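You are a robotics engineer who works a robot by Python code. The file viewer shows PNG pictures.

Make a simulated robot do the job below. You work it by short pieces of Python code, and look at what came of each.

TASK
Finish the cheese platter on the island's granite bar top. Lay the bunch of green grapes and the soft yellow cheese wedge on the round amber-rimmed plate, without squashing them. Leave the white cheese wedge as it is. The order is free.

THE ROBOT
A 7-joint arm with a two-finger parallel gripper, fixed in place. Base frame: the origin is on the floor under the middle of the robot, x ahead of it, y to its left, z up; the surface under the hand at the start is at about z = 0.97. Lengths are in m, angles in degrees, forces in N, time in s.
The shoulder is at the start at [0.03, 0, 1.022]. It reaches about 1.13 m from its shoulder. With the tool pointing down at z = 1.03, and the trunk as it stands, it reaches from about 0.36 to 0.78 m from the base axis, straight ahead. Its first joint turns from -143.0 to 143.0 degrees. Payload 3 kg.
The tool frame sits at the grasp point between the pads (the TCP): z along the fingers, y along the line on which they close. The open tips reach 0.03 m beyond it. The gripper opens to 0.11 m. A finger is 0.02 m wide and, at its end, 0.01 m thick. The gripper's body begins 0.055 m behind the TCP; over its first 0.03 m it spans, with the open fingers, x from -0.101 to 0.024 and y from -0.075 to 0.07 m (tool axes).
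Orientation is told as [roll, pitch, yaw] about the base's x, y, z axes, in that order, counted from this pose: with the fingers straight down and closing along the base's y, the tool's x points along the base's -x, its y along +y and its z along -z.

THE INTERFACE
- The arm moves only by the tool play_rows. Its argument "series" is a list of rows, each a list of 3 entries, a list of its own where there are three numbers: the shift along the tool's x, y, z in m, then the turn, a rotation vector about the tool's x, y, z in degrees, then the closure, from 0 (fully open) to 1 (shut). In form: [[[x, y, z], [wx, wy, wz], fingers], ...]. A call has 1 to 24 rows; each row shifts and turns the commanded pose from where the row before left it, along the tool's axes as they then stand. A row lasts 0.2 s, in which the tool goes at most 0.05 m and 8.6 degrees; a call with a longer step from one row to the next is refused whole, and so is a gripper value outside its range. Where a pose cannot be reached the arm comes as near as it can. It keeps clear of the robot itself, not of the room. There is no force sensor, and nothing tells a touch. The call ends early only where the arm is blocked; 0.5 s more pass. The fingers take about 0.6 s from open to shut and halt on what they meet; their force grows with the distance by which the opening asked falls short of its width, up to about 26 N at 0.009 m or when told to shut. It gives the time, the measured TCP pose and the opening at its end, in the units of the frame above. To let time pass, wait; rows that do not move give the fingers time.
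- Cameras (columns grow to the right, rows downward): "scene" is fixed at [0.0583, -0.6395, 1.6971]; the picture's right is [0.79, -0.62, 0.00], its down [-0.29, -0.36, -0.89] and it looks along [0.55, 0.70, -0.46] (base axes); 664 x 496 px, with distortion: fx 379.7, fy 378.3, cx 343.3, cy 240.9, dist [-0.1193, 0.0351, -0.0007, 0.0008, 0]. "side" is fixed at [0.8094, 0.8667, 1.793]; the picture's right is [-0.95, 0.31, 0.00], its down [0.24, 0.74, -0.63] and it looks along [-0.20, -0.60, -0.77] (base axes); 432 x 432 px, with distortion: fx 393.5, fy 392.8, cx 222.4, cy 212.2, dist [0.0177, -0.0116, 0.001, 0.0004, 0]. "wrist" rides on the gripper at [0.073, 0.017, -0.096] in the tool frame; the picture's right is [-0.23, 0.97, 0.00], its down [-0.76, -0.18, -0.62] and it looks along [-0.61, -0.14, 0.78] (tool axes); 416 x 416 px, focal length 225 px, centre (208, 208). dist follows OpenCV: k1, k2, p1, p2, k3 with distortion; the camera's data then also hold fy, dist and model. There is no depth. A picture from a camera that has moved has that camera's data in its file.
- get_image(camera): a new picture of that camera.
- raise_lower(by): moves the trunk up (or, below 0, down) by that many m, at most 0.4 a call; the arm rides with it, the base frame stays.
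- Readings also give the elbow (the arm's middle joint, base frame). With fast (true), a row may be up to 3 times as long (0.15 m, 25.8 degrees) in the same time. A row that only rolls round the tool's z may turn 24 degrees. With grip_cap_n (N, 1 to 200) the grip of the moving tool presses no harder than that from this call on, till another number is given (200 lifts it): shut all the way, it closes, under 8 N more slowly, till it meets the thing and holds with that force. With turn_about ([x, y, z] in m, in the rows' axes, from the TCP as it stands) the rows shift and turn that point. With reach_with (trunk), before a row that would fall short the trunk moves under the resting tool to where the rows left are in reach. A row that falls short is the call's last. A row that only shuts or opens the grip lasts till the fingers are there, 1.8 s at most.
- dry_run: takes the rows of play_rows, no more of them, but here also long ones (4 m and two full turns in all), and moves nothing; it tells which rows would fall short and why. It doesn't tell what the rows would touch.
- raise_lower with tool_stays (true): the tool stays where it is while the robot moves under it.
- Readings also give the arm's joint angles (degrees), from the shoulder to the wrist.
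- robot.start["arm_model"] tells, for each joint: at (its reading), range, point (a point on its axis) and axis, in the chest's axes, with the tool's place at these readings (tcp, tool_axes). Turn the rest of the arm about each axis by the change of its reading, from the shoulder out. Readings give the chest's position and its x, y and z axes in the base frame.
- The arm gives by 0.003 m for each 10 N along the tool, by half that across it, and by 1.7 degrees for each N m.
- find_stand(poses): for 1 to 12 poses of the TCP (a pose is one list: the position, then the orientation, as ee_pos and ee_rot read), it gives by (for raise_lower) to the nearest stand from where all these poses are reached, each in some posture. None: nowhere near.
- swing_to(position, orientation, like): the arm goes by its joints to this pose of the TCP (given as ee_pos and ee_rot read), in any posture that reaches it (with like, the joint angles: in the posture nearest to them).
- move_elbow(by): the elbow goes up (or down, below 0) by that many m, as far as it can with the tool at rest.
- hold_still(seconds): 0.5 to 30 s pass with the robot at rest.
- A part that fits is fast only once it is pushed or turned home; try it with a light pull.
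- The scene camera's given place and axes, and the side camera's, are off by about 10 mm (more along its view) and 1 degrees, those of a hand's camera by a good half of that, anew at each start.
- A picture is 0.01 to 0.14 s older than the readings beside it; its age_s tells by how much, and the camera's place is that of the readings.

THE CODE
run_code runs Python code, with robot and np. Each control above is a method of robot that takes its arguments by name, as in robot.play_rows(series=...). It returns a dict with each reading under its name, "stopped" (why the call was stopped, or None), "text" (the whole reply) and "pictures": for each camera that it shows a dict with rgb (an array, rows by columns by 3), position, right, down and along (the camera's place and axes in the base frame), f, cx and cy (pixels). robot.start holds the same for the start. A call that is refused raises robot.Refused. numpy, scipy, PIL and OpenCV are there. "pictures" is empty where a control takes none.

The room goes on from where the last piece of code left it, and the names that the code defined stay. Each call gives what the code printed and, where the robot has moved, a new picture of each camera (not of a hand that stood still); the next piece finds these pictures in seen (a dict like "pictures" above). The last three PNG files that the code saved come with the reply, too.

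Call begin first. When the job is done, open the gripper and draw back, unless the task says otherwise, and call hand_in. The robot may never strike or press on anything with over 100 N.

Request:
begin()

```text
The code runs in /workdir/runs/start0.
time: 0.0
ee_pos: [0.5049, 0.2661, 1.24]
ee_rot: [0.0, 0.1, 0.0]
grip_width: 0.1102
joint angles: [-41.5, 8.8, 8.5, 16.0, -15.3, 29.6, 34.1]
elbow: [0.3142, 0.1371, 1.5413]
trunk travel left (down, up): [-0.4, 0.09]
chest position: [0.0002, 0.0005, 1.1045]
chest axes: [[1.0, 0.0, -0.0005], [0.0, 1.0, 0.0], [0.0005, 0.0, 1.0]]
at 0 s; pictures: scene, wrist, side
```

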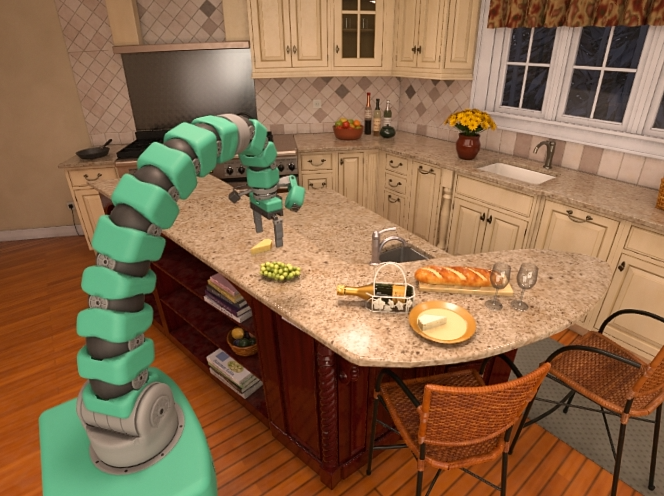

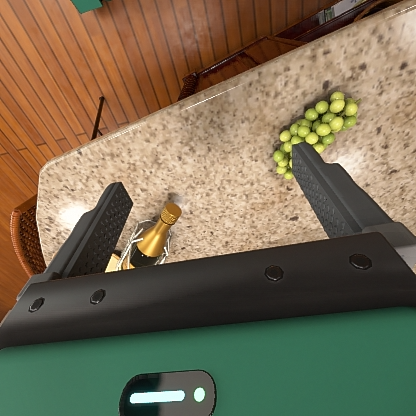

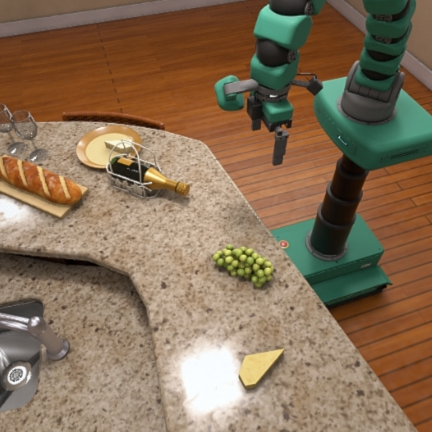

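```python
import numpy as np, cv2
from PIL import Image
print(robot.start.keys())
for k,v in robot.start.items():
    if k not in('pictures',): print(k, v)
for c,p in robot.start['pictures'].items():
    print(c,{k:(v if k!='rgb' else v.shape) for k,v in p.items()})
P=robot.start['pictures']
def crop(p,box,s,name):
    im=Image.fromarray(np.asarray(p['rgb']).astype(np.uint8)).crop(box)
    im=im.resize((int(im.width*s),int(im.height*s)),Image.BICUBIC); im.save(name)
crop(P['scene'],(230,200,560,370),4,'a.png')
crop(P['side'],(0,90,320,410),3,'b.png')
crop(P['wrist'],(0,0,416,416),2,'c.png')
```

```text
dict_keys(['stopped', 'text', 'time', 'ee_pos', 'ee_rot', 'grip_width', 'joint angles', 'elbow', 'trunk travel left (down, up)', 'chest position', 'chest axes', 'pictures', 'arm_model'])
stopped None
text time: 0.0
ee_pos: [0.5049, 0.2661, 1.24]
ee_rot: [0.0, 0.1, 0.0]
grip_width: 0.1102
joint angles: [-41.5, 8.8, 8.5, 16.0, -15.3, 29.6, 34.1]
elbow: [0.3142, 0.1371, 1.5413]
trunk travel left (down, up): [-0.4, 0.09]
chest position: [0.0002, 0.0005, 1.1045]
chest axes: [[1.0, 0.0, -0.0005], [0.0, 1.0, 0.0], [0.0005, 0.0, 1.0]]
time 0.0
ee_pos [0.5049, 0.2661, 1.24]
ee_rot [0.0, 0.1, 0.0]
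grip_width 0.1102
joint angles [-41.5, 8.8, 8.5, 16.0, -15.3, 29.6, 34.1]
elbow [0.3142, 0.1371, 1.5413]
trunk travel left (down, up) [-0.4, 0.09]
chest position [0.0002, 0.0005, 1.1045]
chest axes [[1.0, 0.0, -0.0005], [0.0, 1.0, 0.0], [0.0005, 0.0, 1.0]]
arm_model {'at': [-41.47, 8.75, 8.54, 16.01, -15.27, 29.58, 34.09], 'range': [[-141.0, 141.0], [-24.0, 37.0], [-36.0, 36.0], [-17.0, 37.0], [-164.0, 164.0], [-39.0, 39.0], [-172.0, 172.0]], 'point': [[0.0295, 0.0, -0.0835], [0.0538, 0.0215, 0.1413], [0.1083, 0.0555, 0.2697], [0.3112, 0.1367, 0.435], [0.3708, 0.177, 0.4334], [0.5037, 0.2669, 0.3325], [0.5037, 0.2669, 0.2725]], 'axis': [[0.0005, 0.0, -1.0], [-1.9867, 2.2479, -0.0009], [1.3443, 1.1878, -0.8843], [-2.1429, 3.2093, 1.053], [0.8281, 0.5602, -0.0221], [-1.6809, 2.4848, 0.0], [0.0, 0.0, -1.0]], 'slides': [False, False, False, False, False, False, False], 'tcp': [0.5037, 0.2669, 0.1375], 'tool_axes': [[-1.0, 0.0002, 0.0], [0.0002, 1.0, 0.0], [0.0, 0.0, -1.0]]}
scene {'position': array([ 0.0583, -0.6395,  1.6971]), 'right': array([ 0.7857, -0.6186,  0.    ]), 'down': array([-0.286 , -0.3633, -0.8867]), 'along': array([ 0.5485,  0.6967, -0.4624]), 'f': 379.7, 'cx': 343.3, 'cy': 240.9, 'fy': 378.3, 'dist': array([-0.1193,  0.0351, -0.0007,  0.0008,  0.    ]), 'model': 'radial', 'age_s': 0.095, 'rgb': (496, 664, 3)}
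wrist {'position': array([0.4333, 0.2831, 1.337 ]), 'right': array([ 2.271e-01,  9.739e-01, -3.000e-04]), 'down': array([ 0.7619, -0.1775,  0.6229]), 'along': array([ 0.6066, -0.1417, -0.7823]), 'f': 224.8, 'cx': 208.0, 'cy': 208.0, 'age_s': 0.091, 'rgb': (416, 416, 3)}
side {'position': array([0.8094, 0.8667, 1.793 ]), 'right': array([-0.9501,  0.3119,  0.    ]), 'down': array([ 0.2413,  0.7351, -0.6335]), 'along': array([-0.1976, -0.6019, -0.7737]), 'f': 393.5, 'cx': 222.4, 'cy': 212.2, 'fy': 392.8, 'dist': array([ 0.0177, -0.0116,  0.001 ,  0.0004,  0.    ]), 'model': 'radial', 'age_s': 0.092, 'rgb': (432, 432, 3)}
at 0 s; pictures: a.png, b.png, c.png
```

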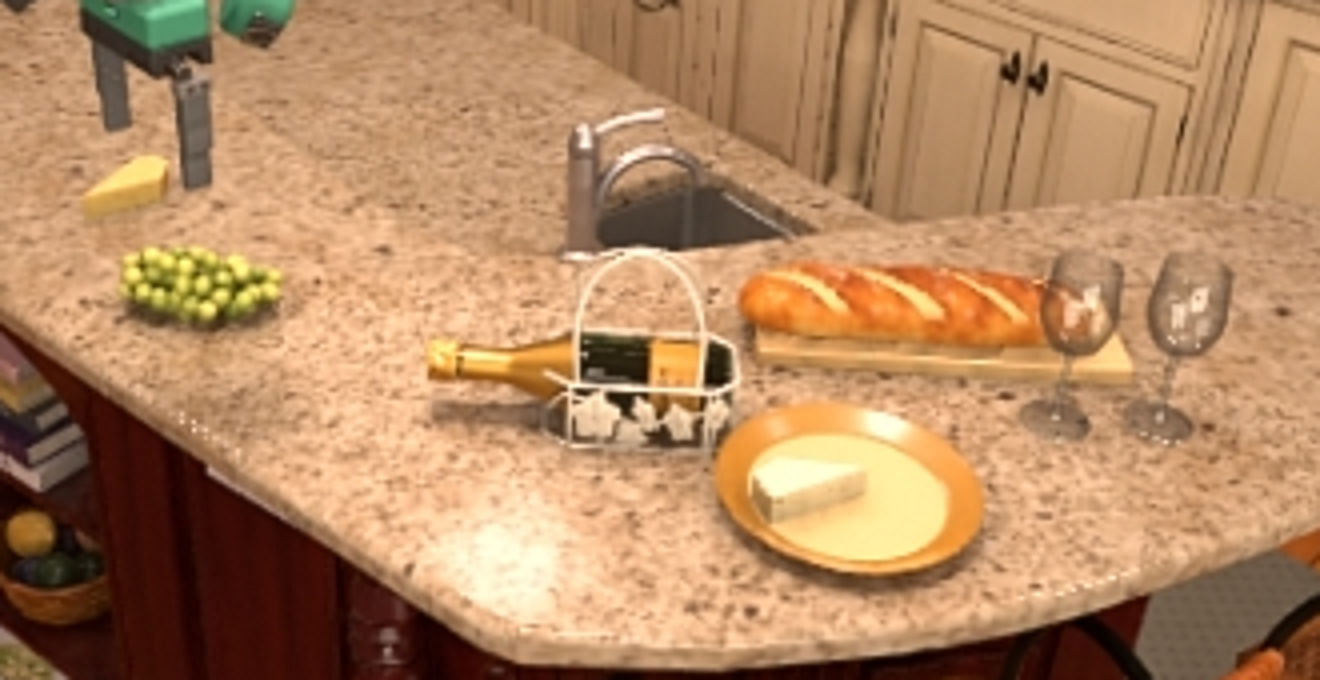

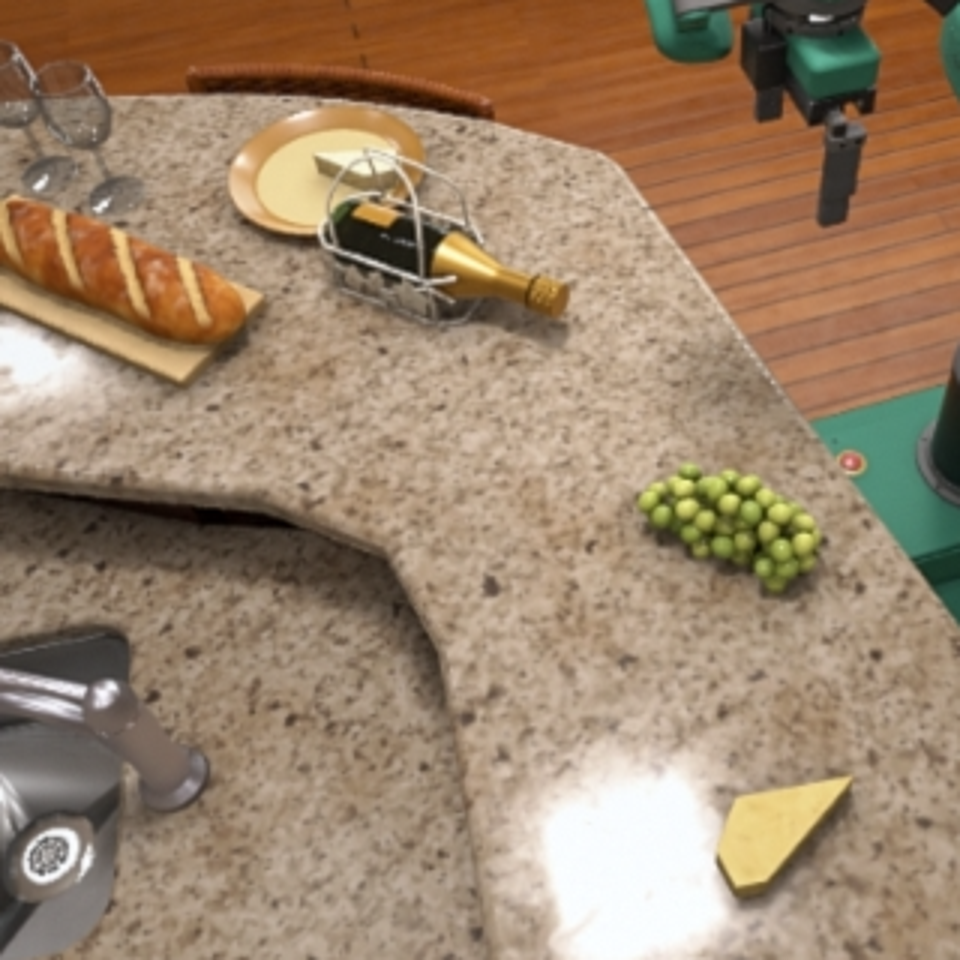

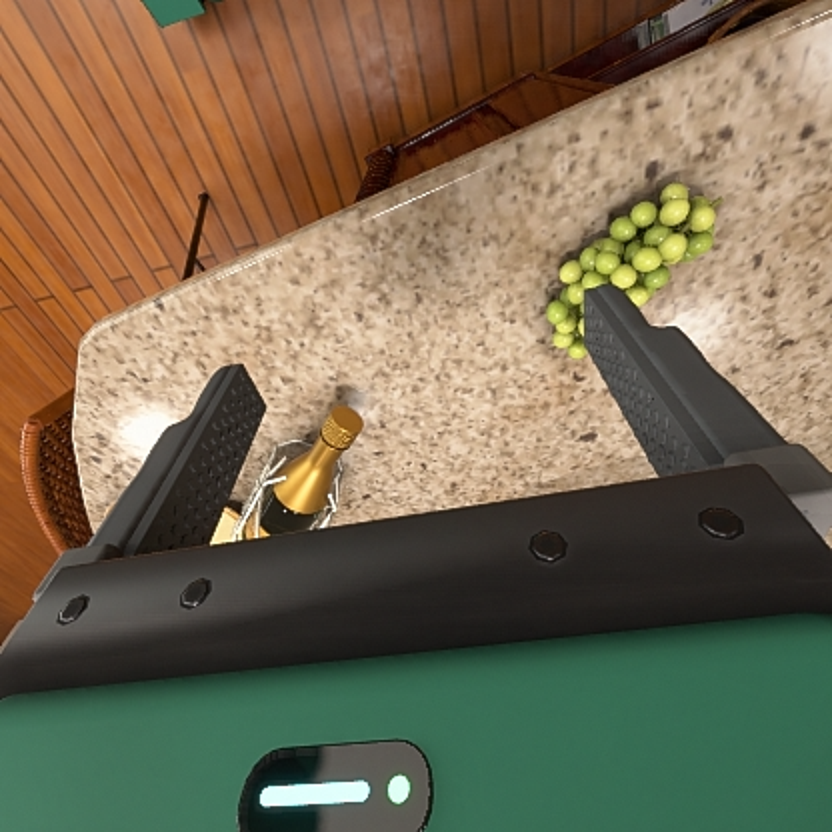

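```python
from scipy.spatial.transform import Rotation as Rot
def ray(p,u,v):
    K=np.array([[p['f'],0,p['cx']],[0,p.get('fy',p['f']),p['cy']],[0,0,1.]])
    d=np.array(p.get('dist',np.zeros(5)),float)
    x,y=cv2.undistortPoints(np.array([[[u,v]]],float),K,d)[0,0]
    r=x*np.array(p['right'])+y*np.array(p['down'])+np.array(p['along'])
    return np.array(p['position']),r/np.linalg.norm(r)
def onz(p,u,v,z):
    o,r=ray(p,u,v); return o+r*(z-o[2])/r[2]
def proj(p,X):
    X=np.atleast_2d(X)-p['position']
    c=np.stack([X@p['right'],X@p['down'],X@p['along']],1)
    K=np.array([[p['f'],0,p['cx']],[0,p.get('fy',p['f']),p['cy']],[0,0,1.]])
    d=np.array(p.get('dist',np.zeros(5)),float)
    return cv2.projectPoints(c,np.zeros(3),np.zeros(3),K,d)[0][:,0]
def tri(*obs):
    A=np.zeros((3,3));b=np.zeros(3);L=[]
    for p,u,v in obs:
        o,r=ray(p,u,v);M=np.eye(3)-np.outer(r,r);A+=M;b+=M@o;L.append((o,M))
    X=np.linalg.solve(A,b)
    return X.round(4),[round(float(np.linalg.norm(M@(X-o))),4) for o,M in L]
np.set_printoptions(precision=4,suppress=True)
S,D,W=P['scene'],P['side'],P['wrist']
s=lambda x,y:(S,230+x/4-.375,200+y/4-.375)
d=lambda x,y:(D,x/3-.33,90+y/3-.33)
w=lambda x,y:(W,x/2-.25,y/2-.25)
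print('grapes',tri(s(200,285),d(735,525),w(630,260)))
print('cork',tri(s(430,358),d(565,298),w(345,415)))
print('cheese tip',tri(s(83,200),d(850,778)))
print('plate',tri(s(850,488),d(328,172)))
print('whitetip',tri(s(866,470),d(314,154)))
print('handle',tri(s(640,250),d(378,152)))
print('corner',tri(s(510,655),d(608,158),w(85,335)))
print('glass foot',tri(s(1055,420),d(115,195)), tri(s(1160,422),d(48,175)))
print('board corner',tri(s(757,340),d(265,293)))
```

```text
grapes (array([0.5964, 0.4121, 0.9766]), [0.0057, 0.0086, 0.0086])
cork (array([0.6683, 0.1561, 1.0068]), [0.0089, 0.007, 0.0045])
cheese tip (array([0.5879, 0.6219, 0.97  ]), [0.007, 0.007])
plate (array([ 0.8465, -0.1309,  0.9653]), [0.0093, 0.0093])
whitetip (array([ 0.8542, -0.1383,  0.9845]), [0.0108, 0.0108])
handle (array([0.7901, 0.0441, 1.1161]), [0.0139, 0.0139])
corner (array([ 0.5586, -0.0837,  0.9429]), [0.0142, 0.0098, 0.0077])
glass foot (array([ 1.0605, -0.1746,  0.954 ]), [0.0104, 0.0104]) (array([ 1.1277, -0.2316,  0.9522]), [0.0095, 0.0095])
board corner (array([0.9257, 0.0361, 0.9778]), [0.0087, 0.0087])
at 0 s; pictures: none, as the robot has not moved
```

```python
R0=np.diag([-1.,1,-1])
def Rof(rpy): return Rot.from_euler('xyz',rpy,degrees=True).as_matrix()@R0
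def rpyof(R): return Rot.from_matrix(R@R0).as_euler('xyz',degrees=True)
for pos in ([0.6,0.41,0.99],[0.64,0.65,0.98],[0.64,0.65,1.1],[0.85,-0.13,0.99],[0.9,-0.13,0.99],[0.9,-0.13,1.1],[0.85,-0.13,1.2]):
  for pitch in (0,-15):
    yaw=np.degrees(np.arctan2(pos[1],pos[0]))
    r=robot.find_stand(poses=[list(pos)+[0,pitch,float(yaw)]])
    print(pos,pitch,r['text'])
```

```text
[0.6, 0.41, 0.99] 0 by: 0.0
[0.6, 0.41, 0.99] -15 by: 0.0
[0.64, 0.65, 0.98] 0 by: None
[0.64, 0.65, 0.98] -15 by: None
[0.64, 0.65, 1.1] 0 by: None
[0.64, 0.65, 1.1] -15 by: None
[0.85, -0.13, 0.99] 0 by: None
[0.85, -0.13, 0.99] -15 by: 0.0
[0.9, -0.13, 0.99] 0 by: None
[0.9, -0.13, 0.99] -15 by: None
[0.9, -0.13, 1.1] 0 by: None
[0.9, -0.13, 1.1] -15 by: None
[0.85, -0.13, 1.2] 0 by: None
[0.85, -0.13, 1.2] -15 by: None
at 0 s; pictures: scene, wrist, side
```

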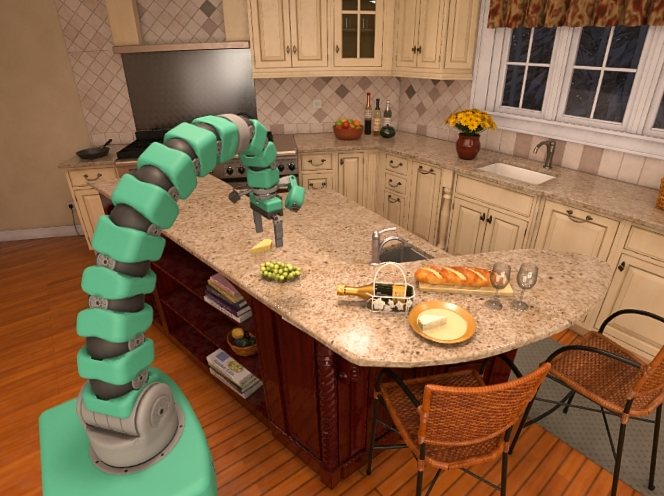

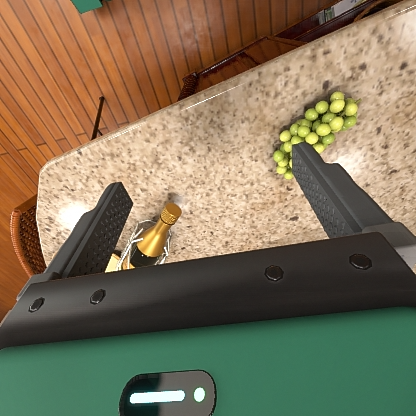

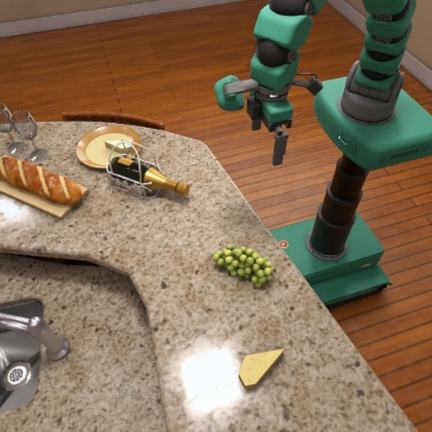

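```python
for rad in (0.8,0.85,0.88,0.91,0.94,0.97):
  for z in (0.99,1.1,1.2):
    out=[]
    for pitch in (0,-10,-15,-20,-25,-30,-35,-40,-50):
        r=robot.find_stand(poses=[[rad,0,z,0,pitch,0]])
        out.append((pitch,r.get('by')))
    print(rad,z,out)
```

```text
0.8 0.99 [(0, 0.0), (-10, 0.0), (-15, 0.0), (-20, 0.0), (-25, 0.0), (-30, 0.0), (-35, 0.0), (-40, 0.0), (-50, 0.0)]
0.8 1.1 [(0, None), (-10, 0.0), (-15, 0.0), (-20, 0.0), (-25, 0.0), (-30, 0.0), (-35, 0.0), (-40, 0.0), (-50, 0.0)]
0.8 1.2 [(0, None), (-10, None), (-15, 0.0), (-20, 0.0), (-25, 0.0), (-30, 0.0), (-35, 0.0), (-40, 0.0), (-50, 0.0)]
0.85 0.99 [(0, None), (-10, None), (-15, 0.0), (-20, 0.0), (-25, 0.0), (-30, 0.0), (-35, 0.0), (-40, 0.0), (-50, 0.0)]
0.85 1.1 [(0, None), (-10, None), (-15, None), (-20, 0.0), (-25, 0.0), (-30, 0.0), (-35, 0.0), (-40, 0.0), (-50, 0.0)]
0.85 1.2 [(0, None), (-10, None), (-15, None), (-20, None), (-25, 0.0), (-30, 0.0), (-35, 0.0), (-40, 0.0), (-50, 0.0)]
0.88 0.99 [(0, None), (-10, None), (-15, None), (-20, 0.0), (-25, 0.0), (-30, 0.0), (-35, 0.0), (-40, 0.0), (-50, 0.0)]
0.88 1.1 [(0, None), (-10, None), (-15, None), (-20, None), (-25, 0.0), (-30, 0.0), (-35, 0.0), (-40, 0.0), (-50, 0.0)]
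0.88 1.2 [(0, None), (-10, None), (-15, None), (-20, None), (-25, None), (-30, 0.0), (-35, 0.0), (-40, 0.0), (-50, 0.0)]
0.91 0.99 [(0, None), (-10, None), (-15, None), (-20, None), (-25, None), (-30, 0.0), (-35, 0.0), (-40, 0.0), (-50, 0.0)]
0.91 1.1 [(0, None), (-10, None), (-15, None), (-20, None), (-25, None), (-30, None), (-35, 0.0), (-40, 0.0), (-50, 0.0)]
0.91 1.2 [(0, None), (-10, None), (-15, None), (-20, None), (-25, None), (-30, None), (-35, None), (-40, 0.0), (-50, 0.0)]
0.94 0.99 [(0, None), (-10, None), (-15, None), (-20, None), (-25, None), (-30, None), (-35, 0.0), (-40, 0.0), (-50, 0.0)]
0.94 1.1 [(0, None), (-10, None), (-15, None), (-20, None), (-25, None), (-30, None), (-35, None), (-40, 0.0), (-50, 0.0)]
0.94 1.2 [(0, None), (-10, None), (-15, None), (-20, None), (-25, None), (-30, None), (-35, None), (-40, None), (-50, 0.0)]
0.97 0.99 [(0, None), (-10, None), (-15, None), (-20, None), (-25, None), (-30, None), (-35, None), (-40, None), (-50, 0.0)]
0.97 1.1 [(0, None), (-10, None), (-15, None), (-20, None), (-25, None), (-30, None), (-35, None), (-40, None), (-50, 0.0)]
0.97 1.2 [(0, None), (-10, None), (-15, None), (-20, None), (-25, None), (-30, None), (-35, None), (-40, None), (-50, None)]
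at 0 s; pictures: scene, wrist, side
```

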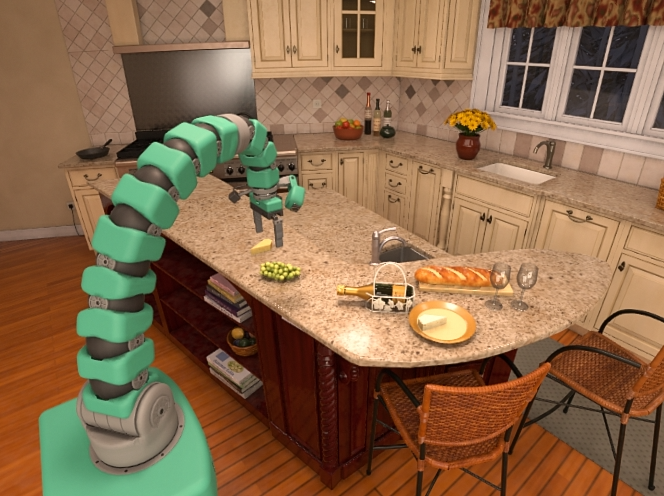

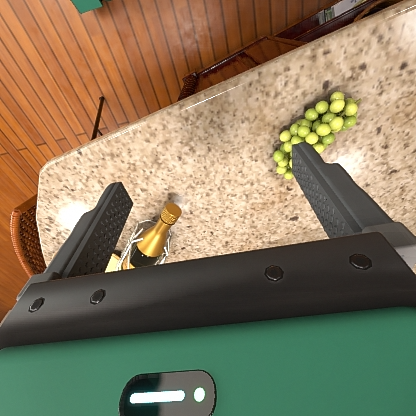

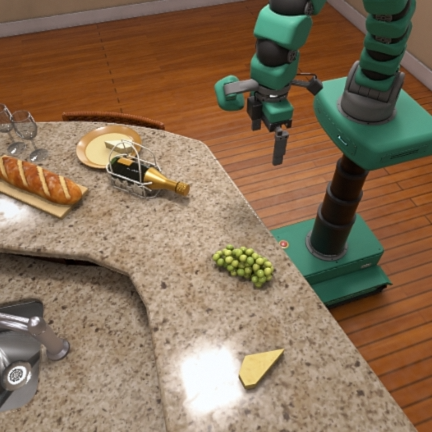

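```python
st={'pos':np.array(robot.start['ee_pos']),'R':Rof(robot.start['ee_rot']),'g':0.0}
last=robot.start
def upd(r):
    global last
    last=r
    st['pos']=np.array(r['ee_pos']);st['R']=Rof(r['ee_rot'])
def mkrows(p0,Ra,p1,Rb,g,step=0.03,ang=6):
    rv=Rot.from_matrix(Ra.T@Rb).as_rotvec()
    n=max(1,int(np.ceil(max(np.linalg.norm(p1-p0)/step,np.degrees(np.linalg.norm(rv))/ang))))
    rows=[];R=Ra.copy()
    for i in range(n):
        rows.append([(R.T@((p1-p0)/n)).tolist(),np.degrees(rv/n).tolist(),float(g)])
        R=R@Rot.from_rotvec(rv/n).as_matrix()
    return rows
def asR(o):
    o=np.array(o,float); return o if o.shape==(3,3) else Rof(o)
def path(wps,g=None,step=0.03,ang=6):
    g=st['g'] if g is None else g
    p,R=st['pos'],st['R'];rows=[]
    for q,o in wps:
        q=np.array(q,float);Rb=R if o is None else asR(o)
        rows+=mkrows(p,R,q,Rb,g,step,ang);p,R=q,Rb
    return rows
def show(r): print('t',r['time'],'pos',r['ee_pos'],'rot',r['ee_rot'],'w',r['grip_width'],'q',r['joint angles'],'trunk',r['trunk travel left (down, up)'],'stopped',r['stopped'])
def play(rows,**kw):
    for i in range(0,len(rows),24):
        r=robot.play_rows(series=rows[i:i+24],**kw);upd(r);st['g']=rows[i:i+24][-1][2]
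        if r['stopped']: print(r['text']);break
    show(r);return r
def go(pos,o=None,g=None,step=0.03,ang=6,**kw): return play(path([(pos,o)],g,step,ang),**kw)
def dry(wps):
    rows=path(wps,step=1,ang=90) ; print(robot.dry_run(series=rows)['text'])
views=[]
def snap(name=None,s=2):
    p=robot.get_image(camera='wrist')['pictures']['wrist']
    p=dict(p);p['tcp']=st['pos'].copy();p['R']=st['R'].copy();views.append(p)
    if name: crop(p,(0,0,416,416),s,name)
    return p
dry([([0.52,0.40,1.15],[0,0,40]),([0.55,0.53,1.15],[0,-5,45])])
snap()
go([0.52,0.38,1.15],[0,0,40]);snap('a.png')
```

```text
every row is in reach
t 2.7 pos [0.5195, 0.3784, 1.1523] rot [0.0, -0.1, 39.8] w 0.1102 q [-49.9, 13.7, 8.8, 13.8, -13.2, 27.5, 0.0] trunk [-0.4, 0.09] stopped None
at 3 s; pictures: scene, wrist, side, a.png
```

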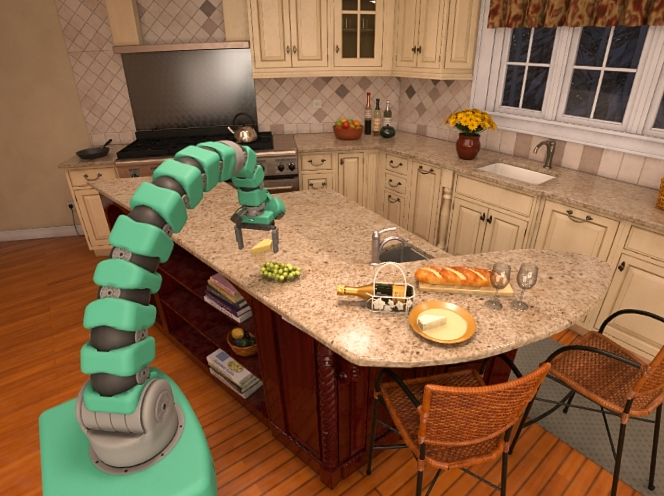

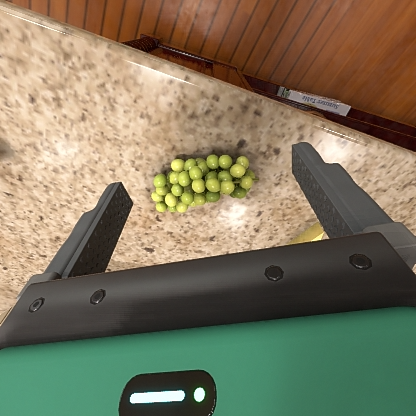

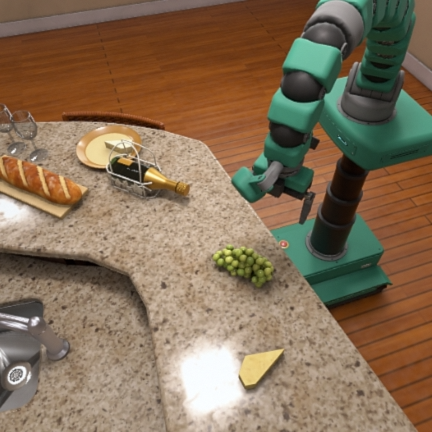

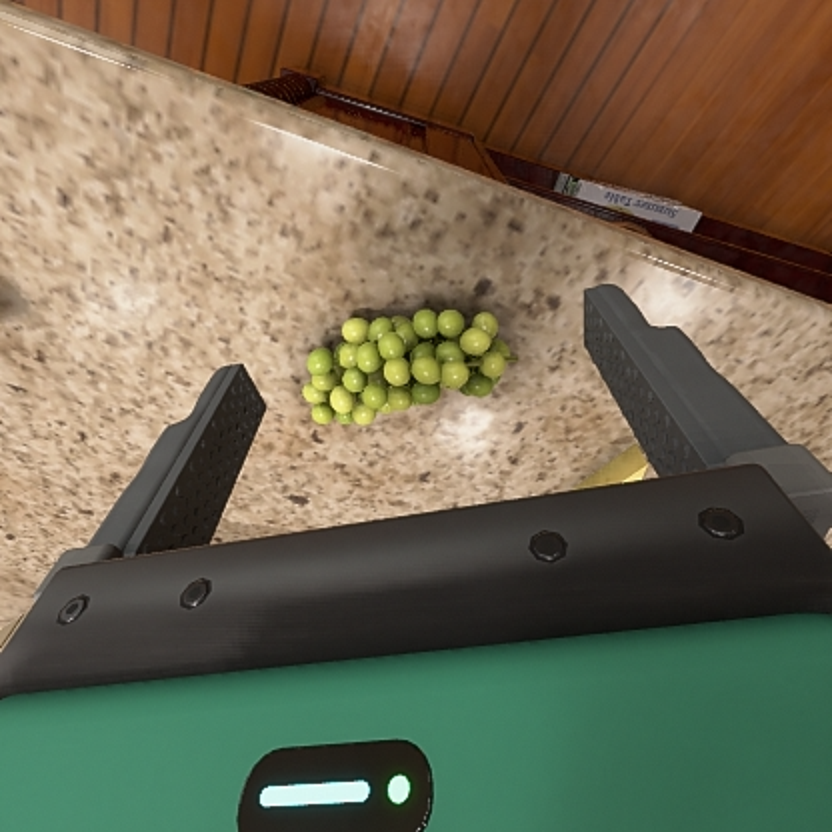

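```python
go([0.60,0.42,1.12],[0,0,40]);snap('a.png')
go([0.56,0.52,1.12],[0,-8,45]);snap('b.png')
dry([([0.62,0.61,1.10],[0,-30,45])])
go([0.60,0.60,1.10],[0,-25,45]);snap('c.png')
```

```text
t 4.0 pos [0.6007, 0.4212, 1.1175] rot [0.1, 0.0, 39.8] w 0.1102 q [-50.2, 21.3, 8.8, 3.9, -7.7, 33.1, -6.9] trunk [-0.4, 0.09] stopped None
t 5.2 pos [0.559, 0.5205, 1.1224] rot [0.1, -7.7, 45.5] w 0.1102 q [-55.0, 21.1, 6.7, 4.6, -5.6, 30.0, -3.3] trunk [-0.4, 0.09] stopped None
every row is in reach
t 6.4 pos [0.5994, 0.6011, 1.0987] rot [-0.2, -24.9, 45.1] w 0.1102 q [-55.7, 22.7, 5.9, 4.8, -4.3, 22.4, -0.6] trunk [-0.4, 0.09] stopped None
at 6 s; pictures: scene, wrist, side, a.png, b.png, c.png
```

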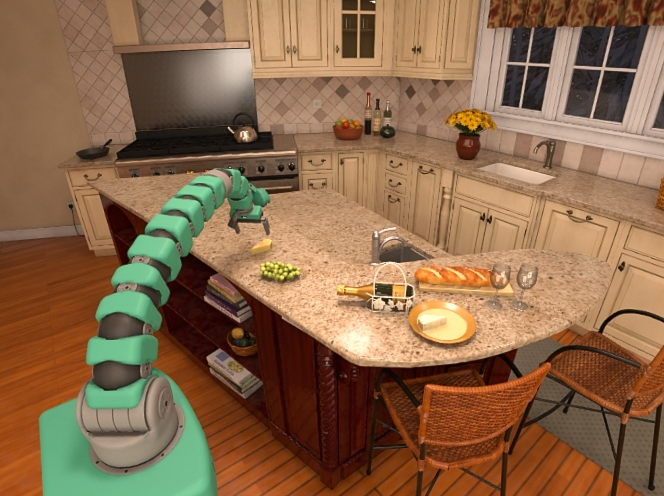

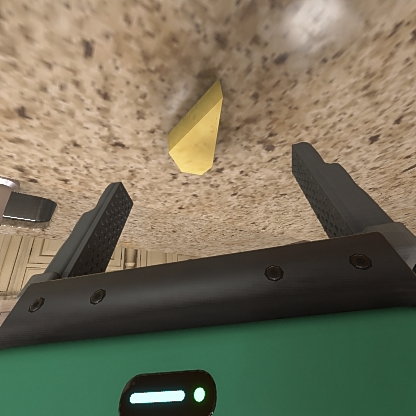

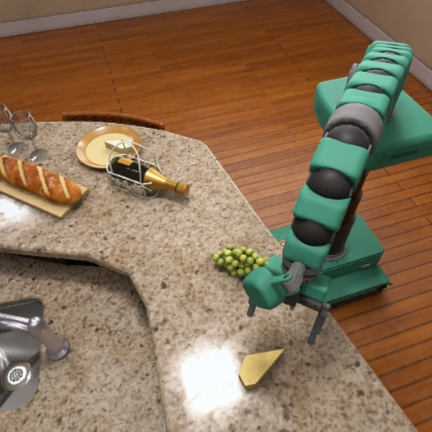

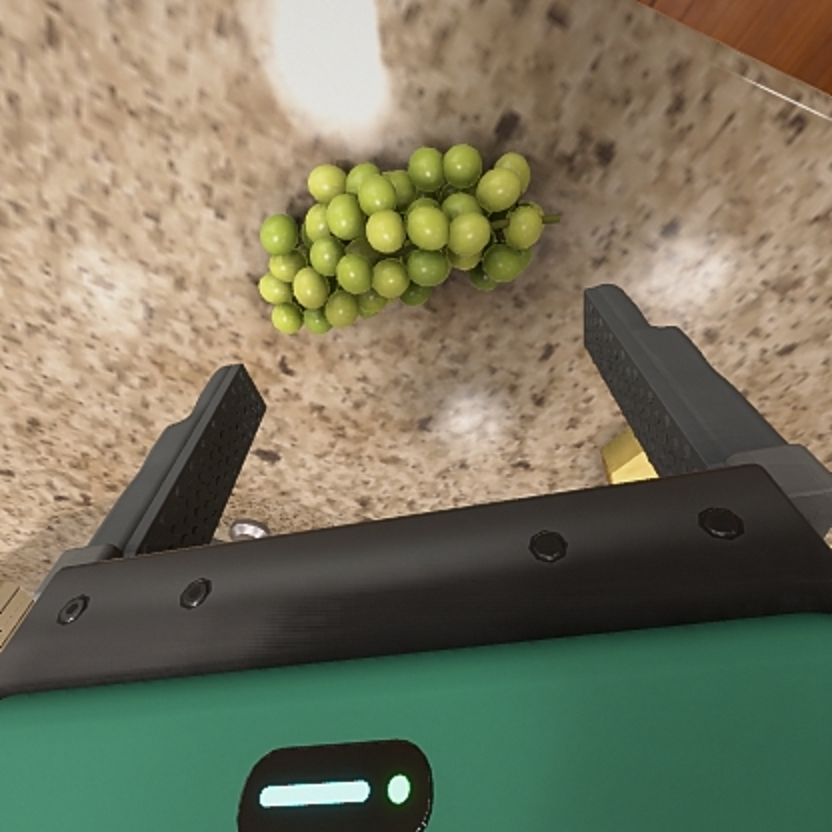

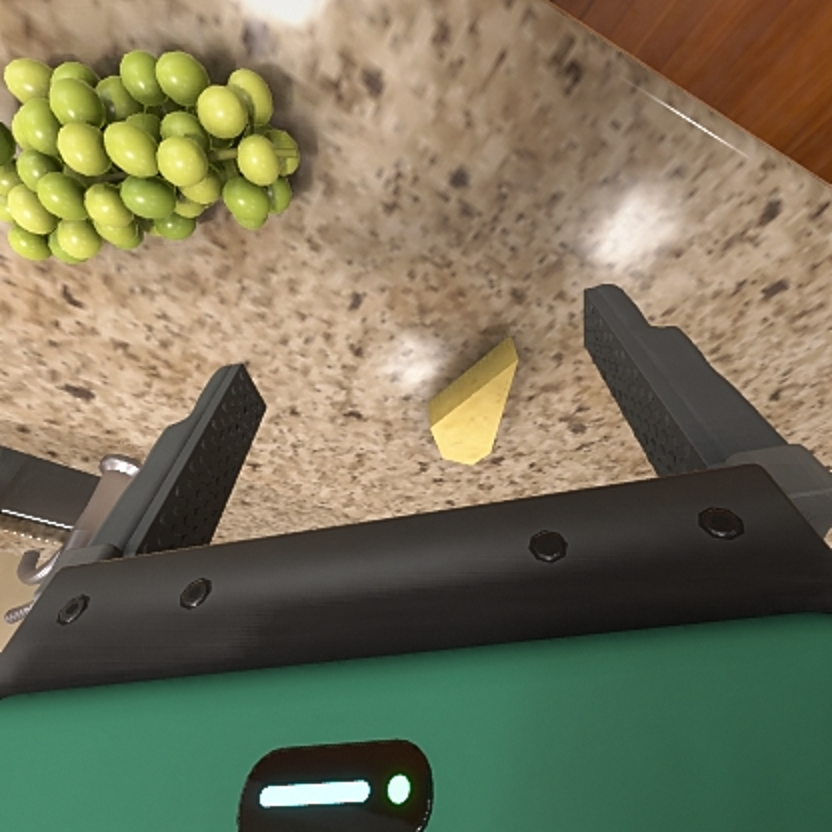

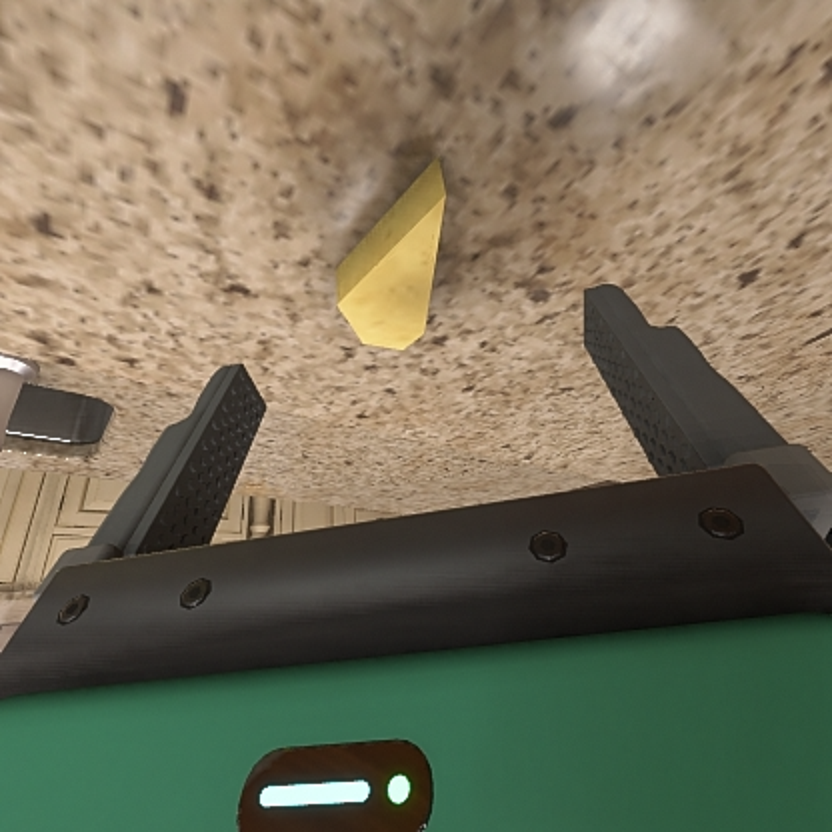

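```python
def leanR(az,lean,roll=0):
    # fingers lean outward toward azimuth az by lean deg, then turned about the tool's own axis by roll (ccw seen from above)
    return Rot.from_euler('z',az,degrees=True).as_matrix()@Rot.from_euler('y',-lean,degrees=True).as_matrix()@Rot.from_euler('z',roll,degrees=True).as_matrix()@R0
go([0.62,0.56,1.10],leanR(45,22,40));snap('a.png')
go([0.57,0.60,1.10],leanR(45,22,-40));snap('b.png')
go([0.58,0.44,1.12],leanR(45,0,-80));snap('c.png')
```

```text
t 8.2 pos [0.6198, 0.5616, 1.1015] rot [-14.8, -17.4, 87.0] w 0.1102 q [-46.1, 22.2, 1.9, 5.5, -0.4, 22.9, -42.3] trunk [-0.4, 0.09] stopped None
t 11.4 pos [0.57, 0.5974, 1.099] rot [14.0, -16.8, 2.9] w 0.1102 q [-66.6, 22.5, 12.0, 4.3, -9.0, 23.9, 38.8] trunk [-0.4, 0.09] stopped None
t 13.4 pos [0.5794, 0.4395, 1.1201] rot [0.4, 0.2, -35.0] w 0.1102 q [-62.5, 21.7, 15.2, 2.3, -12.2, 34.0, 67.0] trunk [-0.4, 0.09] stopped None
at 13 s; pictures: scene, wrist, side, a.png, b.png, c.png
```

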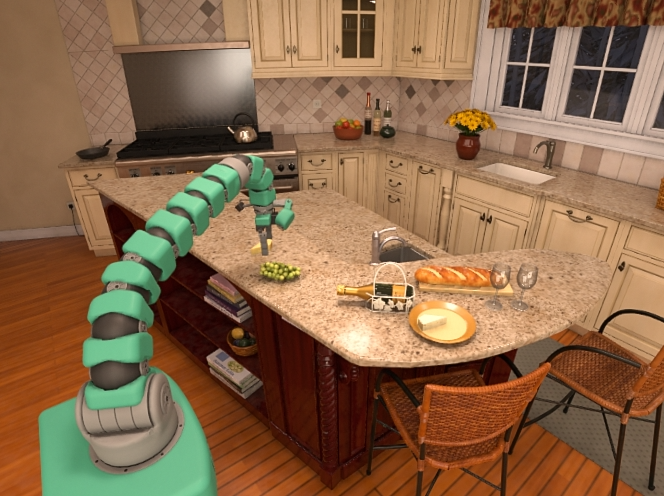

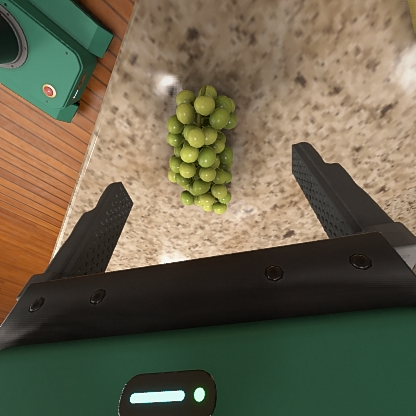

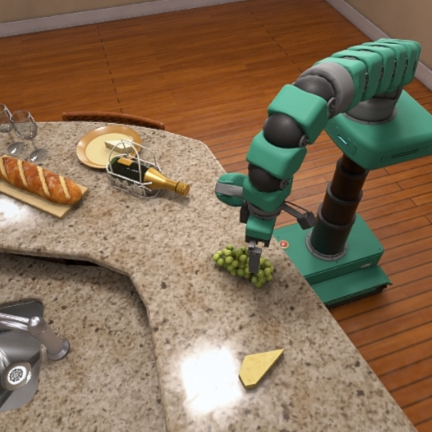

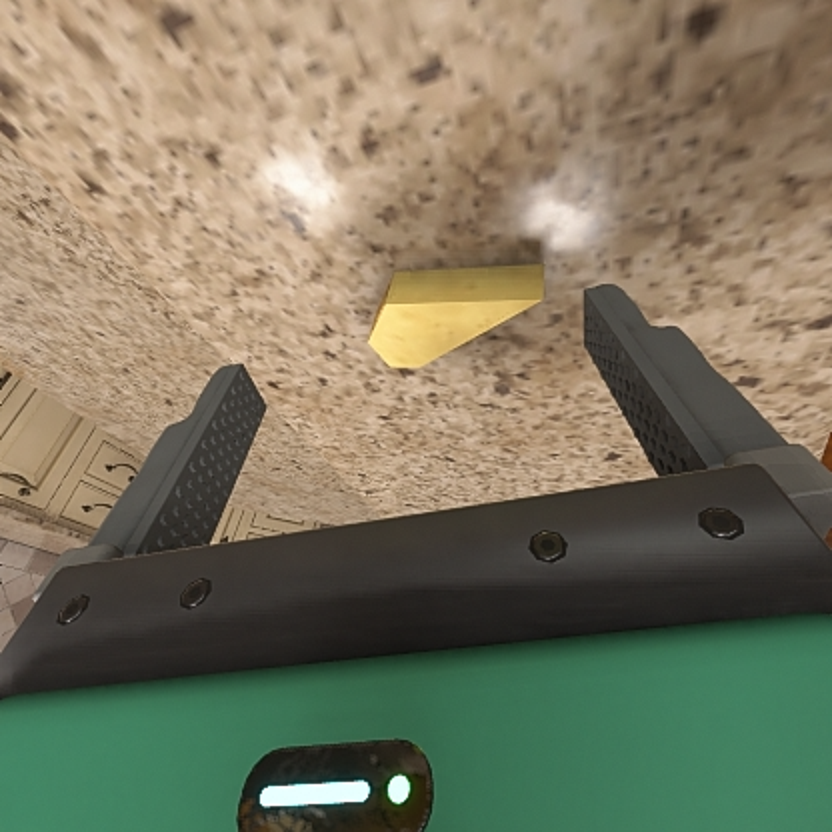

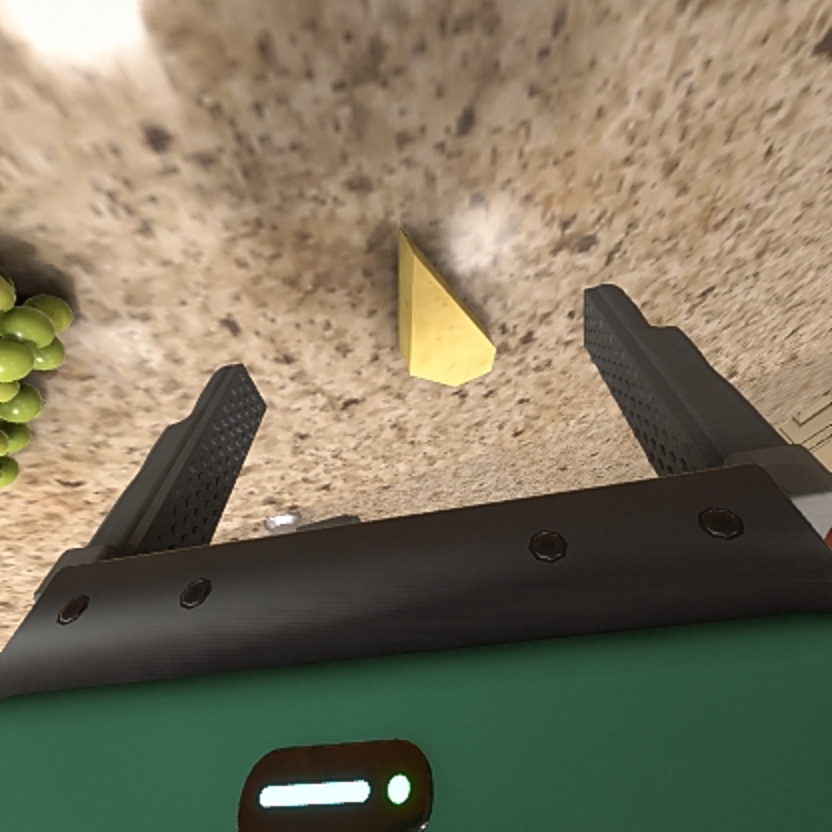

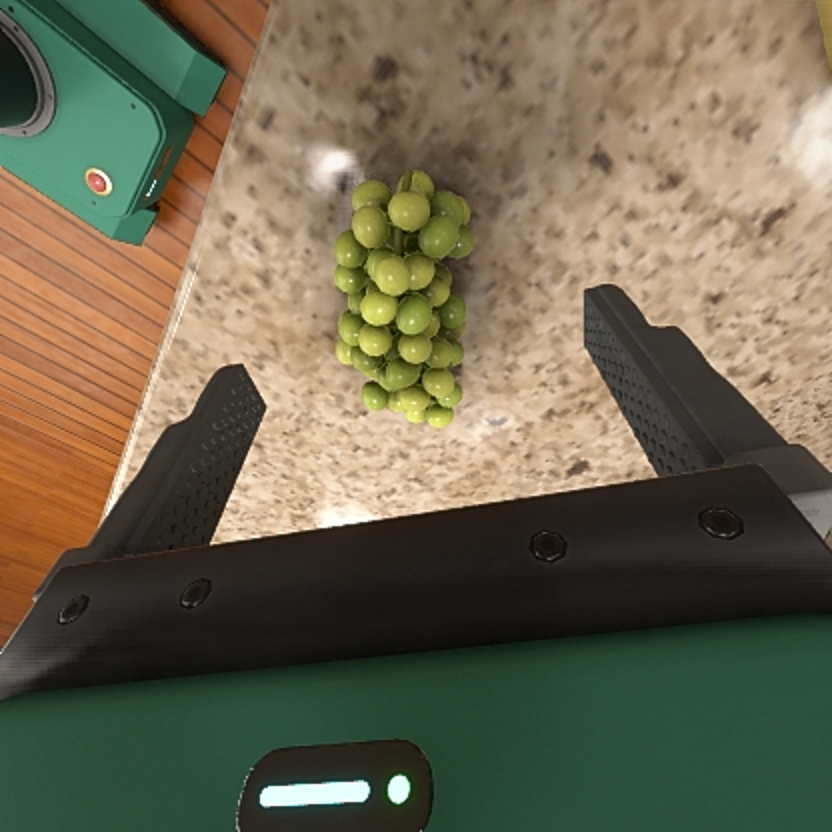

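```python
wps=[([0.58,0.36,1.22],leanR(30,8,-30)),([0.66,0.10,1.24],leanR(8,12,0)),([0.74,-0.16,1.20],leanR(-10,15,0))]
dry(wps)
play(path(wps[:2]));snap('a.png')
play(path(wps[2:]));snap('b.png')
```

```text
every row is in reach
t 17.1 pos [0.6643, 0.1025, 1.2423] rot [0.1, -11.8, 8.0] w 0.1102 q [-35.7, 11.3, 16.5, 10.8, -28.0, 28.4, 4.2] trunk [-0.4, 0.09] stopped None
t 19.5 pos [0.7392, -0.1598, 1.2007] rot [-0.5, -15.0, -9.6] w 0.1102 q [-22.2, 19.4, 20.7, 0.7, -18.9, 32.0, -12.5] trunk [-0.394, 0.096] stopped None
at 19 s; pictures: scene, wrist, side, a.png, b.png
```

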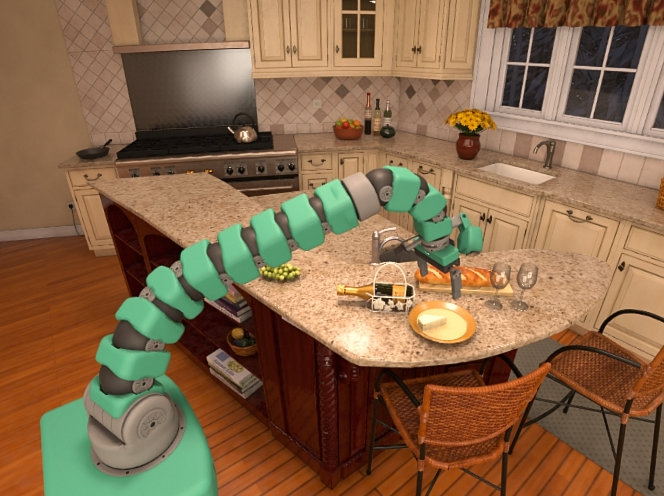

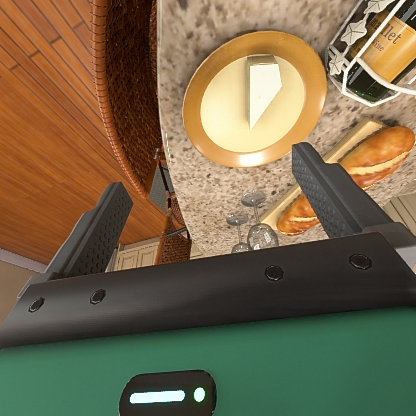

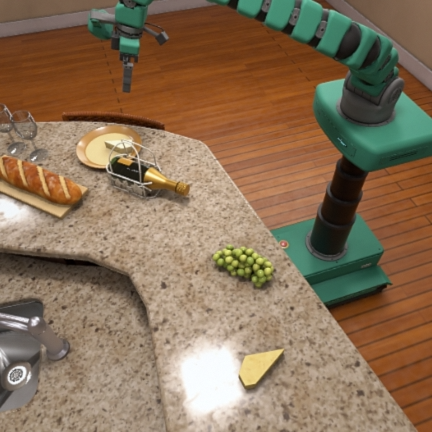

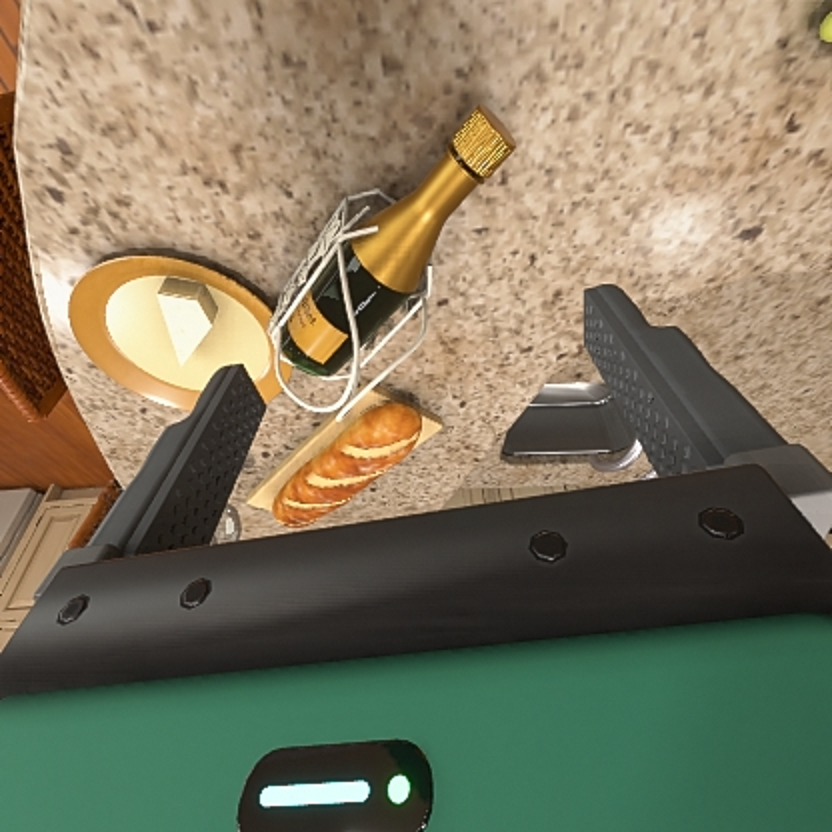

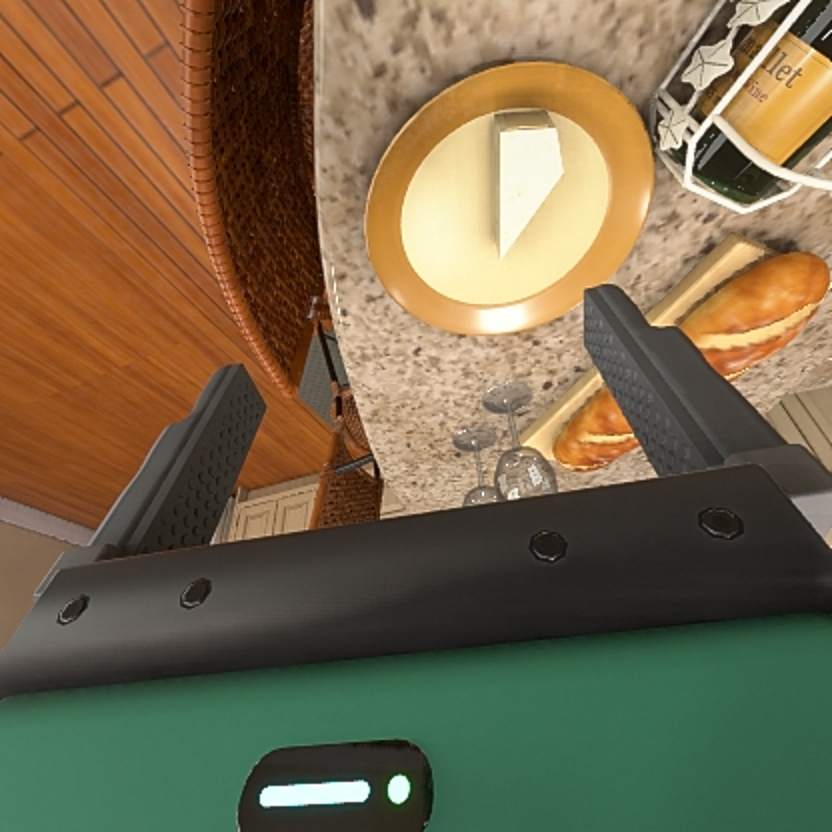

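```python
go([0.74,-0.13,1.13],leanR(-10,10,0));snap('a.png')
go([0.80,-0.16,1.13],leanR(-10,20,0));snap('b.png')
go([0.76,-0.18,1.15],leanR(-10,14,45));snap('c.png')
```

```text
t 20.5 pos [0.7395, -0.1309, 1.1296] rot [-0.1, -10.1, -10.2] w 0.1102 q [-25.4, 20.3, 22.5, 2.7, -19.0, 30.0, -9.1] trunk [-0.4, 0.09] stopped None
t 21.5 pos [0.8018, -0.1603, 1.1309] rot [-0.1, -19.7, -9.7] w 0.1102 q [-18.5, 23.6, 19.5, -0.2, -8.1, 28.8, -12.0] trunk [-0.4, 0.09] stopped None
t 23.5 pos [0.7585, -0.1803, 1.1498] rot [-10.5, -10.3, 35.8] w 0.1102 q [-7.1, 19.5, 13.7, 5.3, -11.8, 27.5, -53.5] trunk [-0.4, 0.09] stopped None
at 23 s; pictures: scene, wrist, side, a.png, b.png, c.png
```

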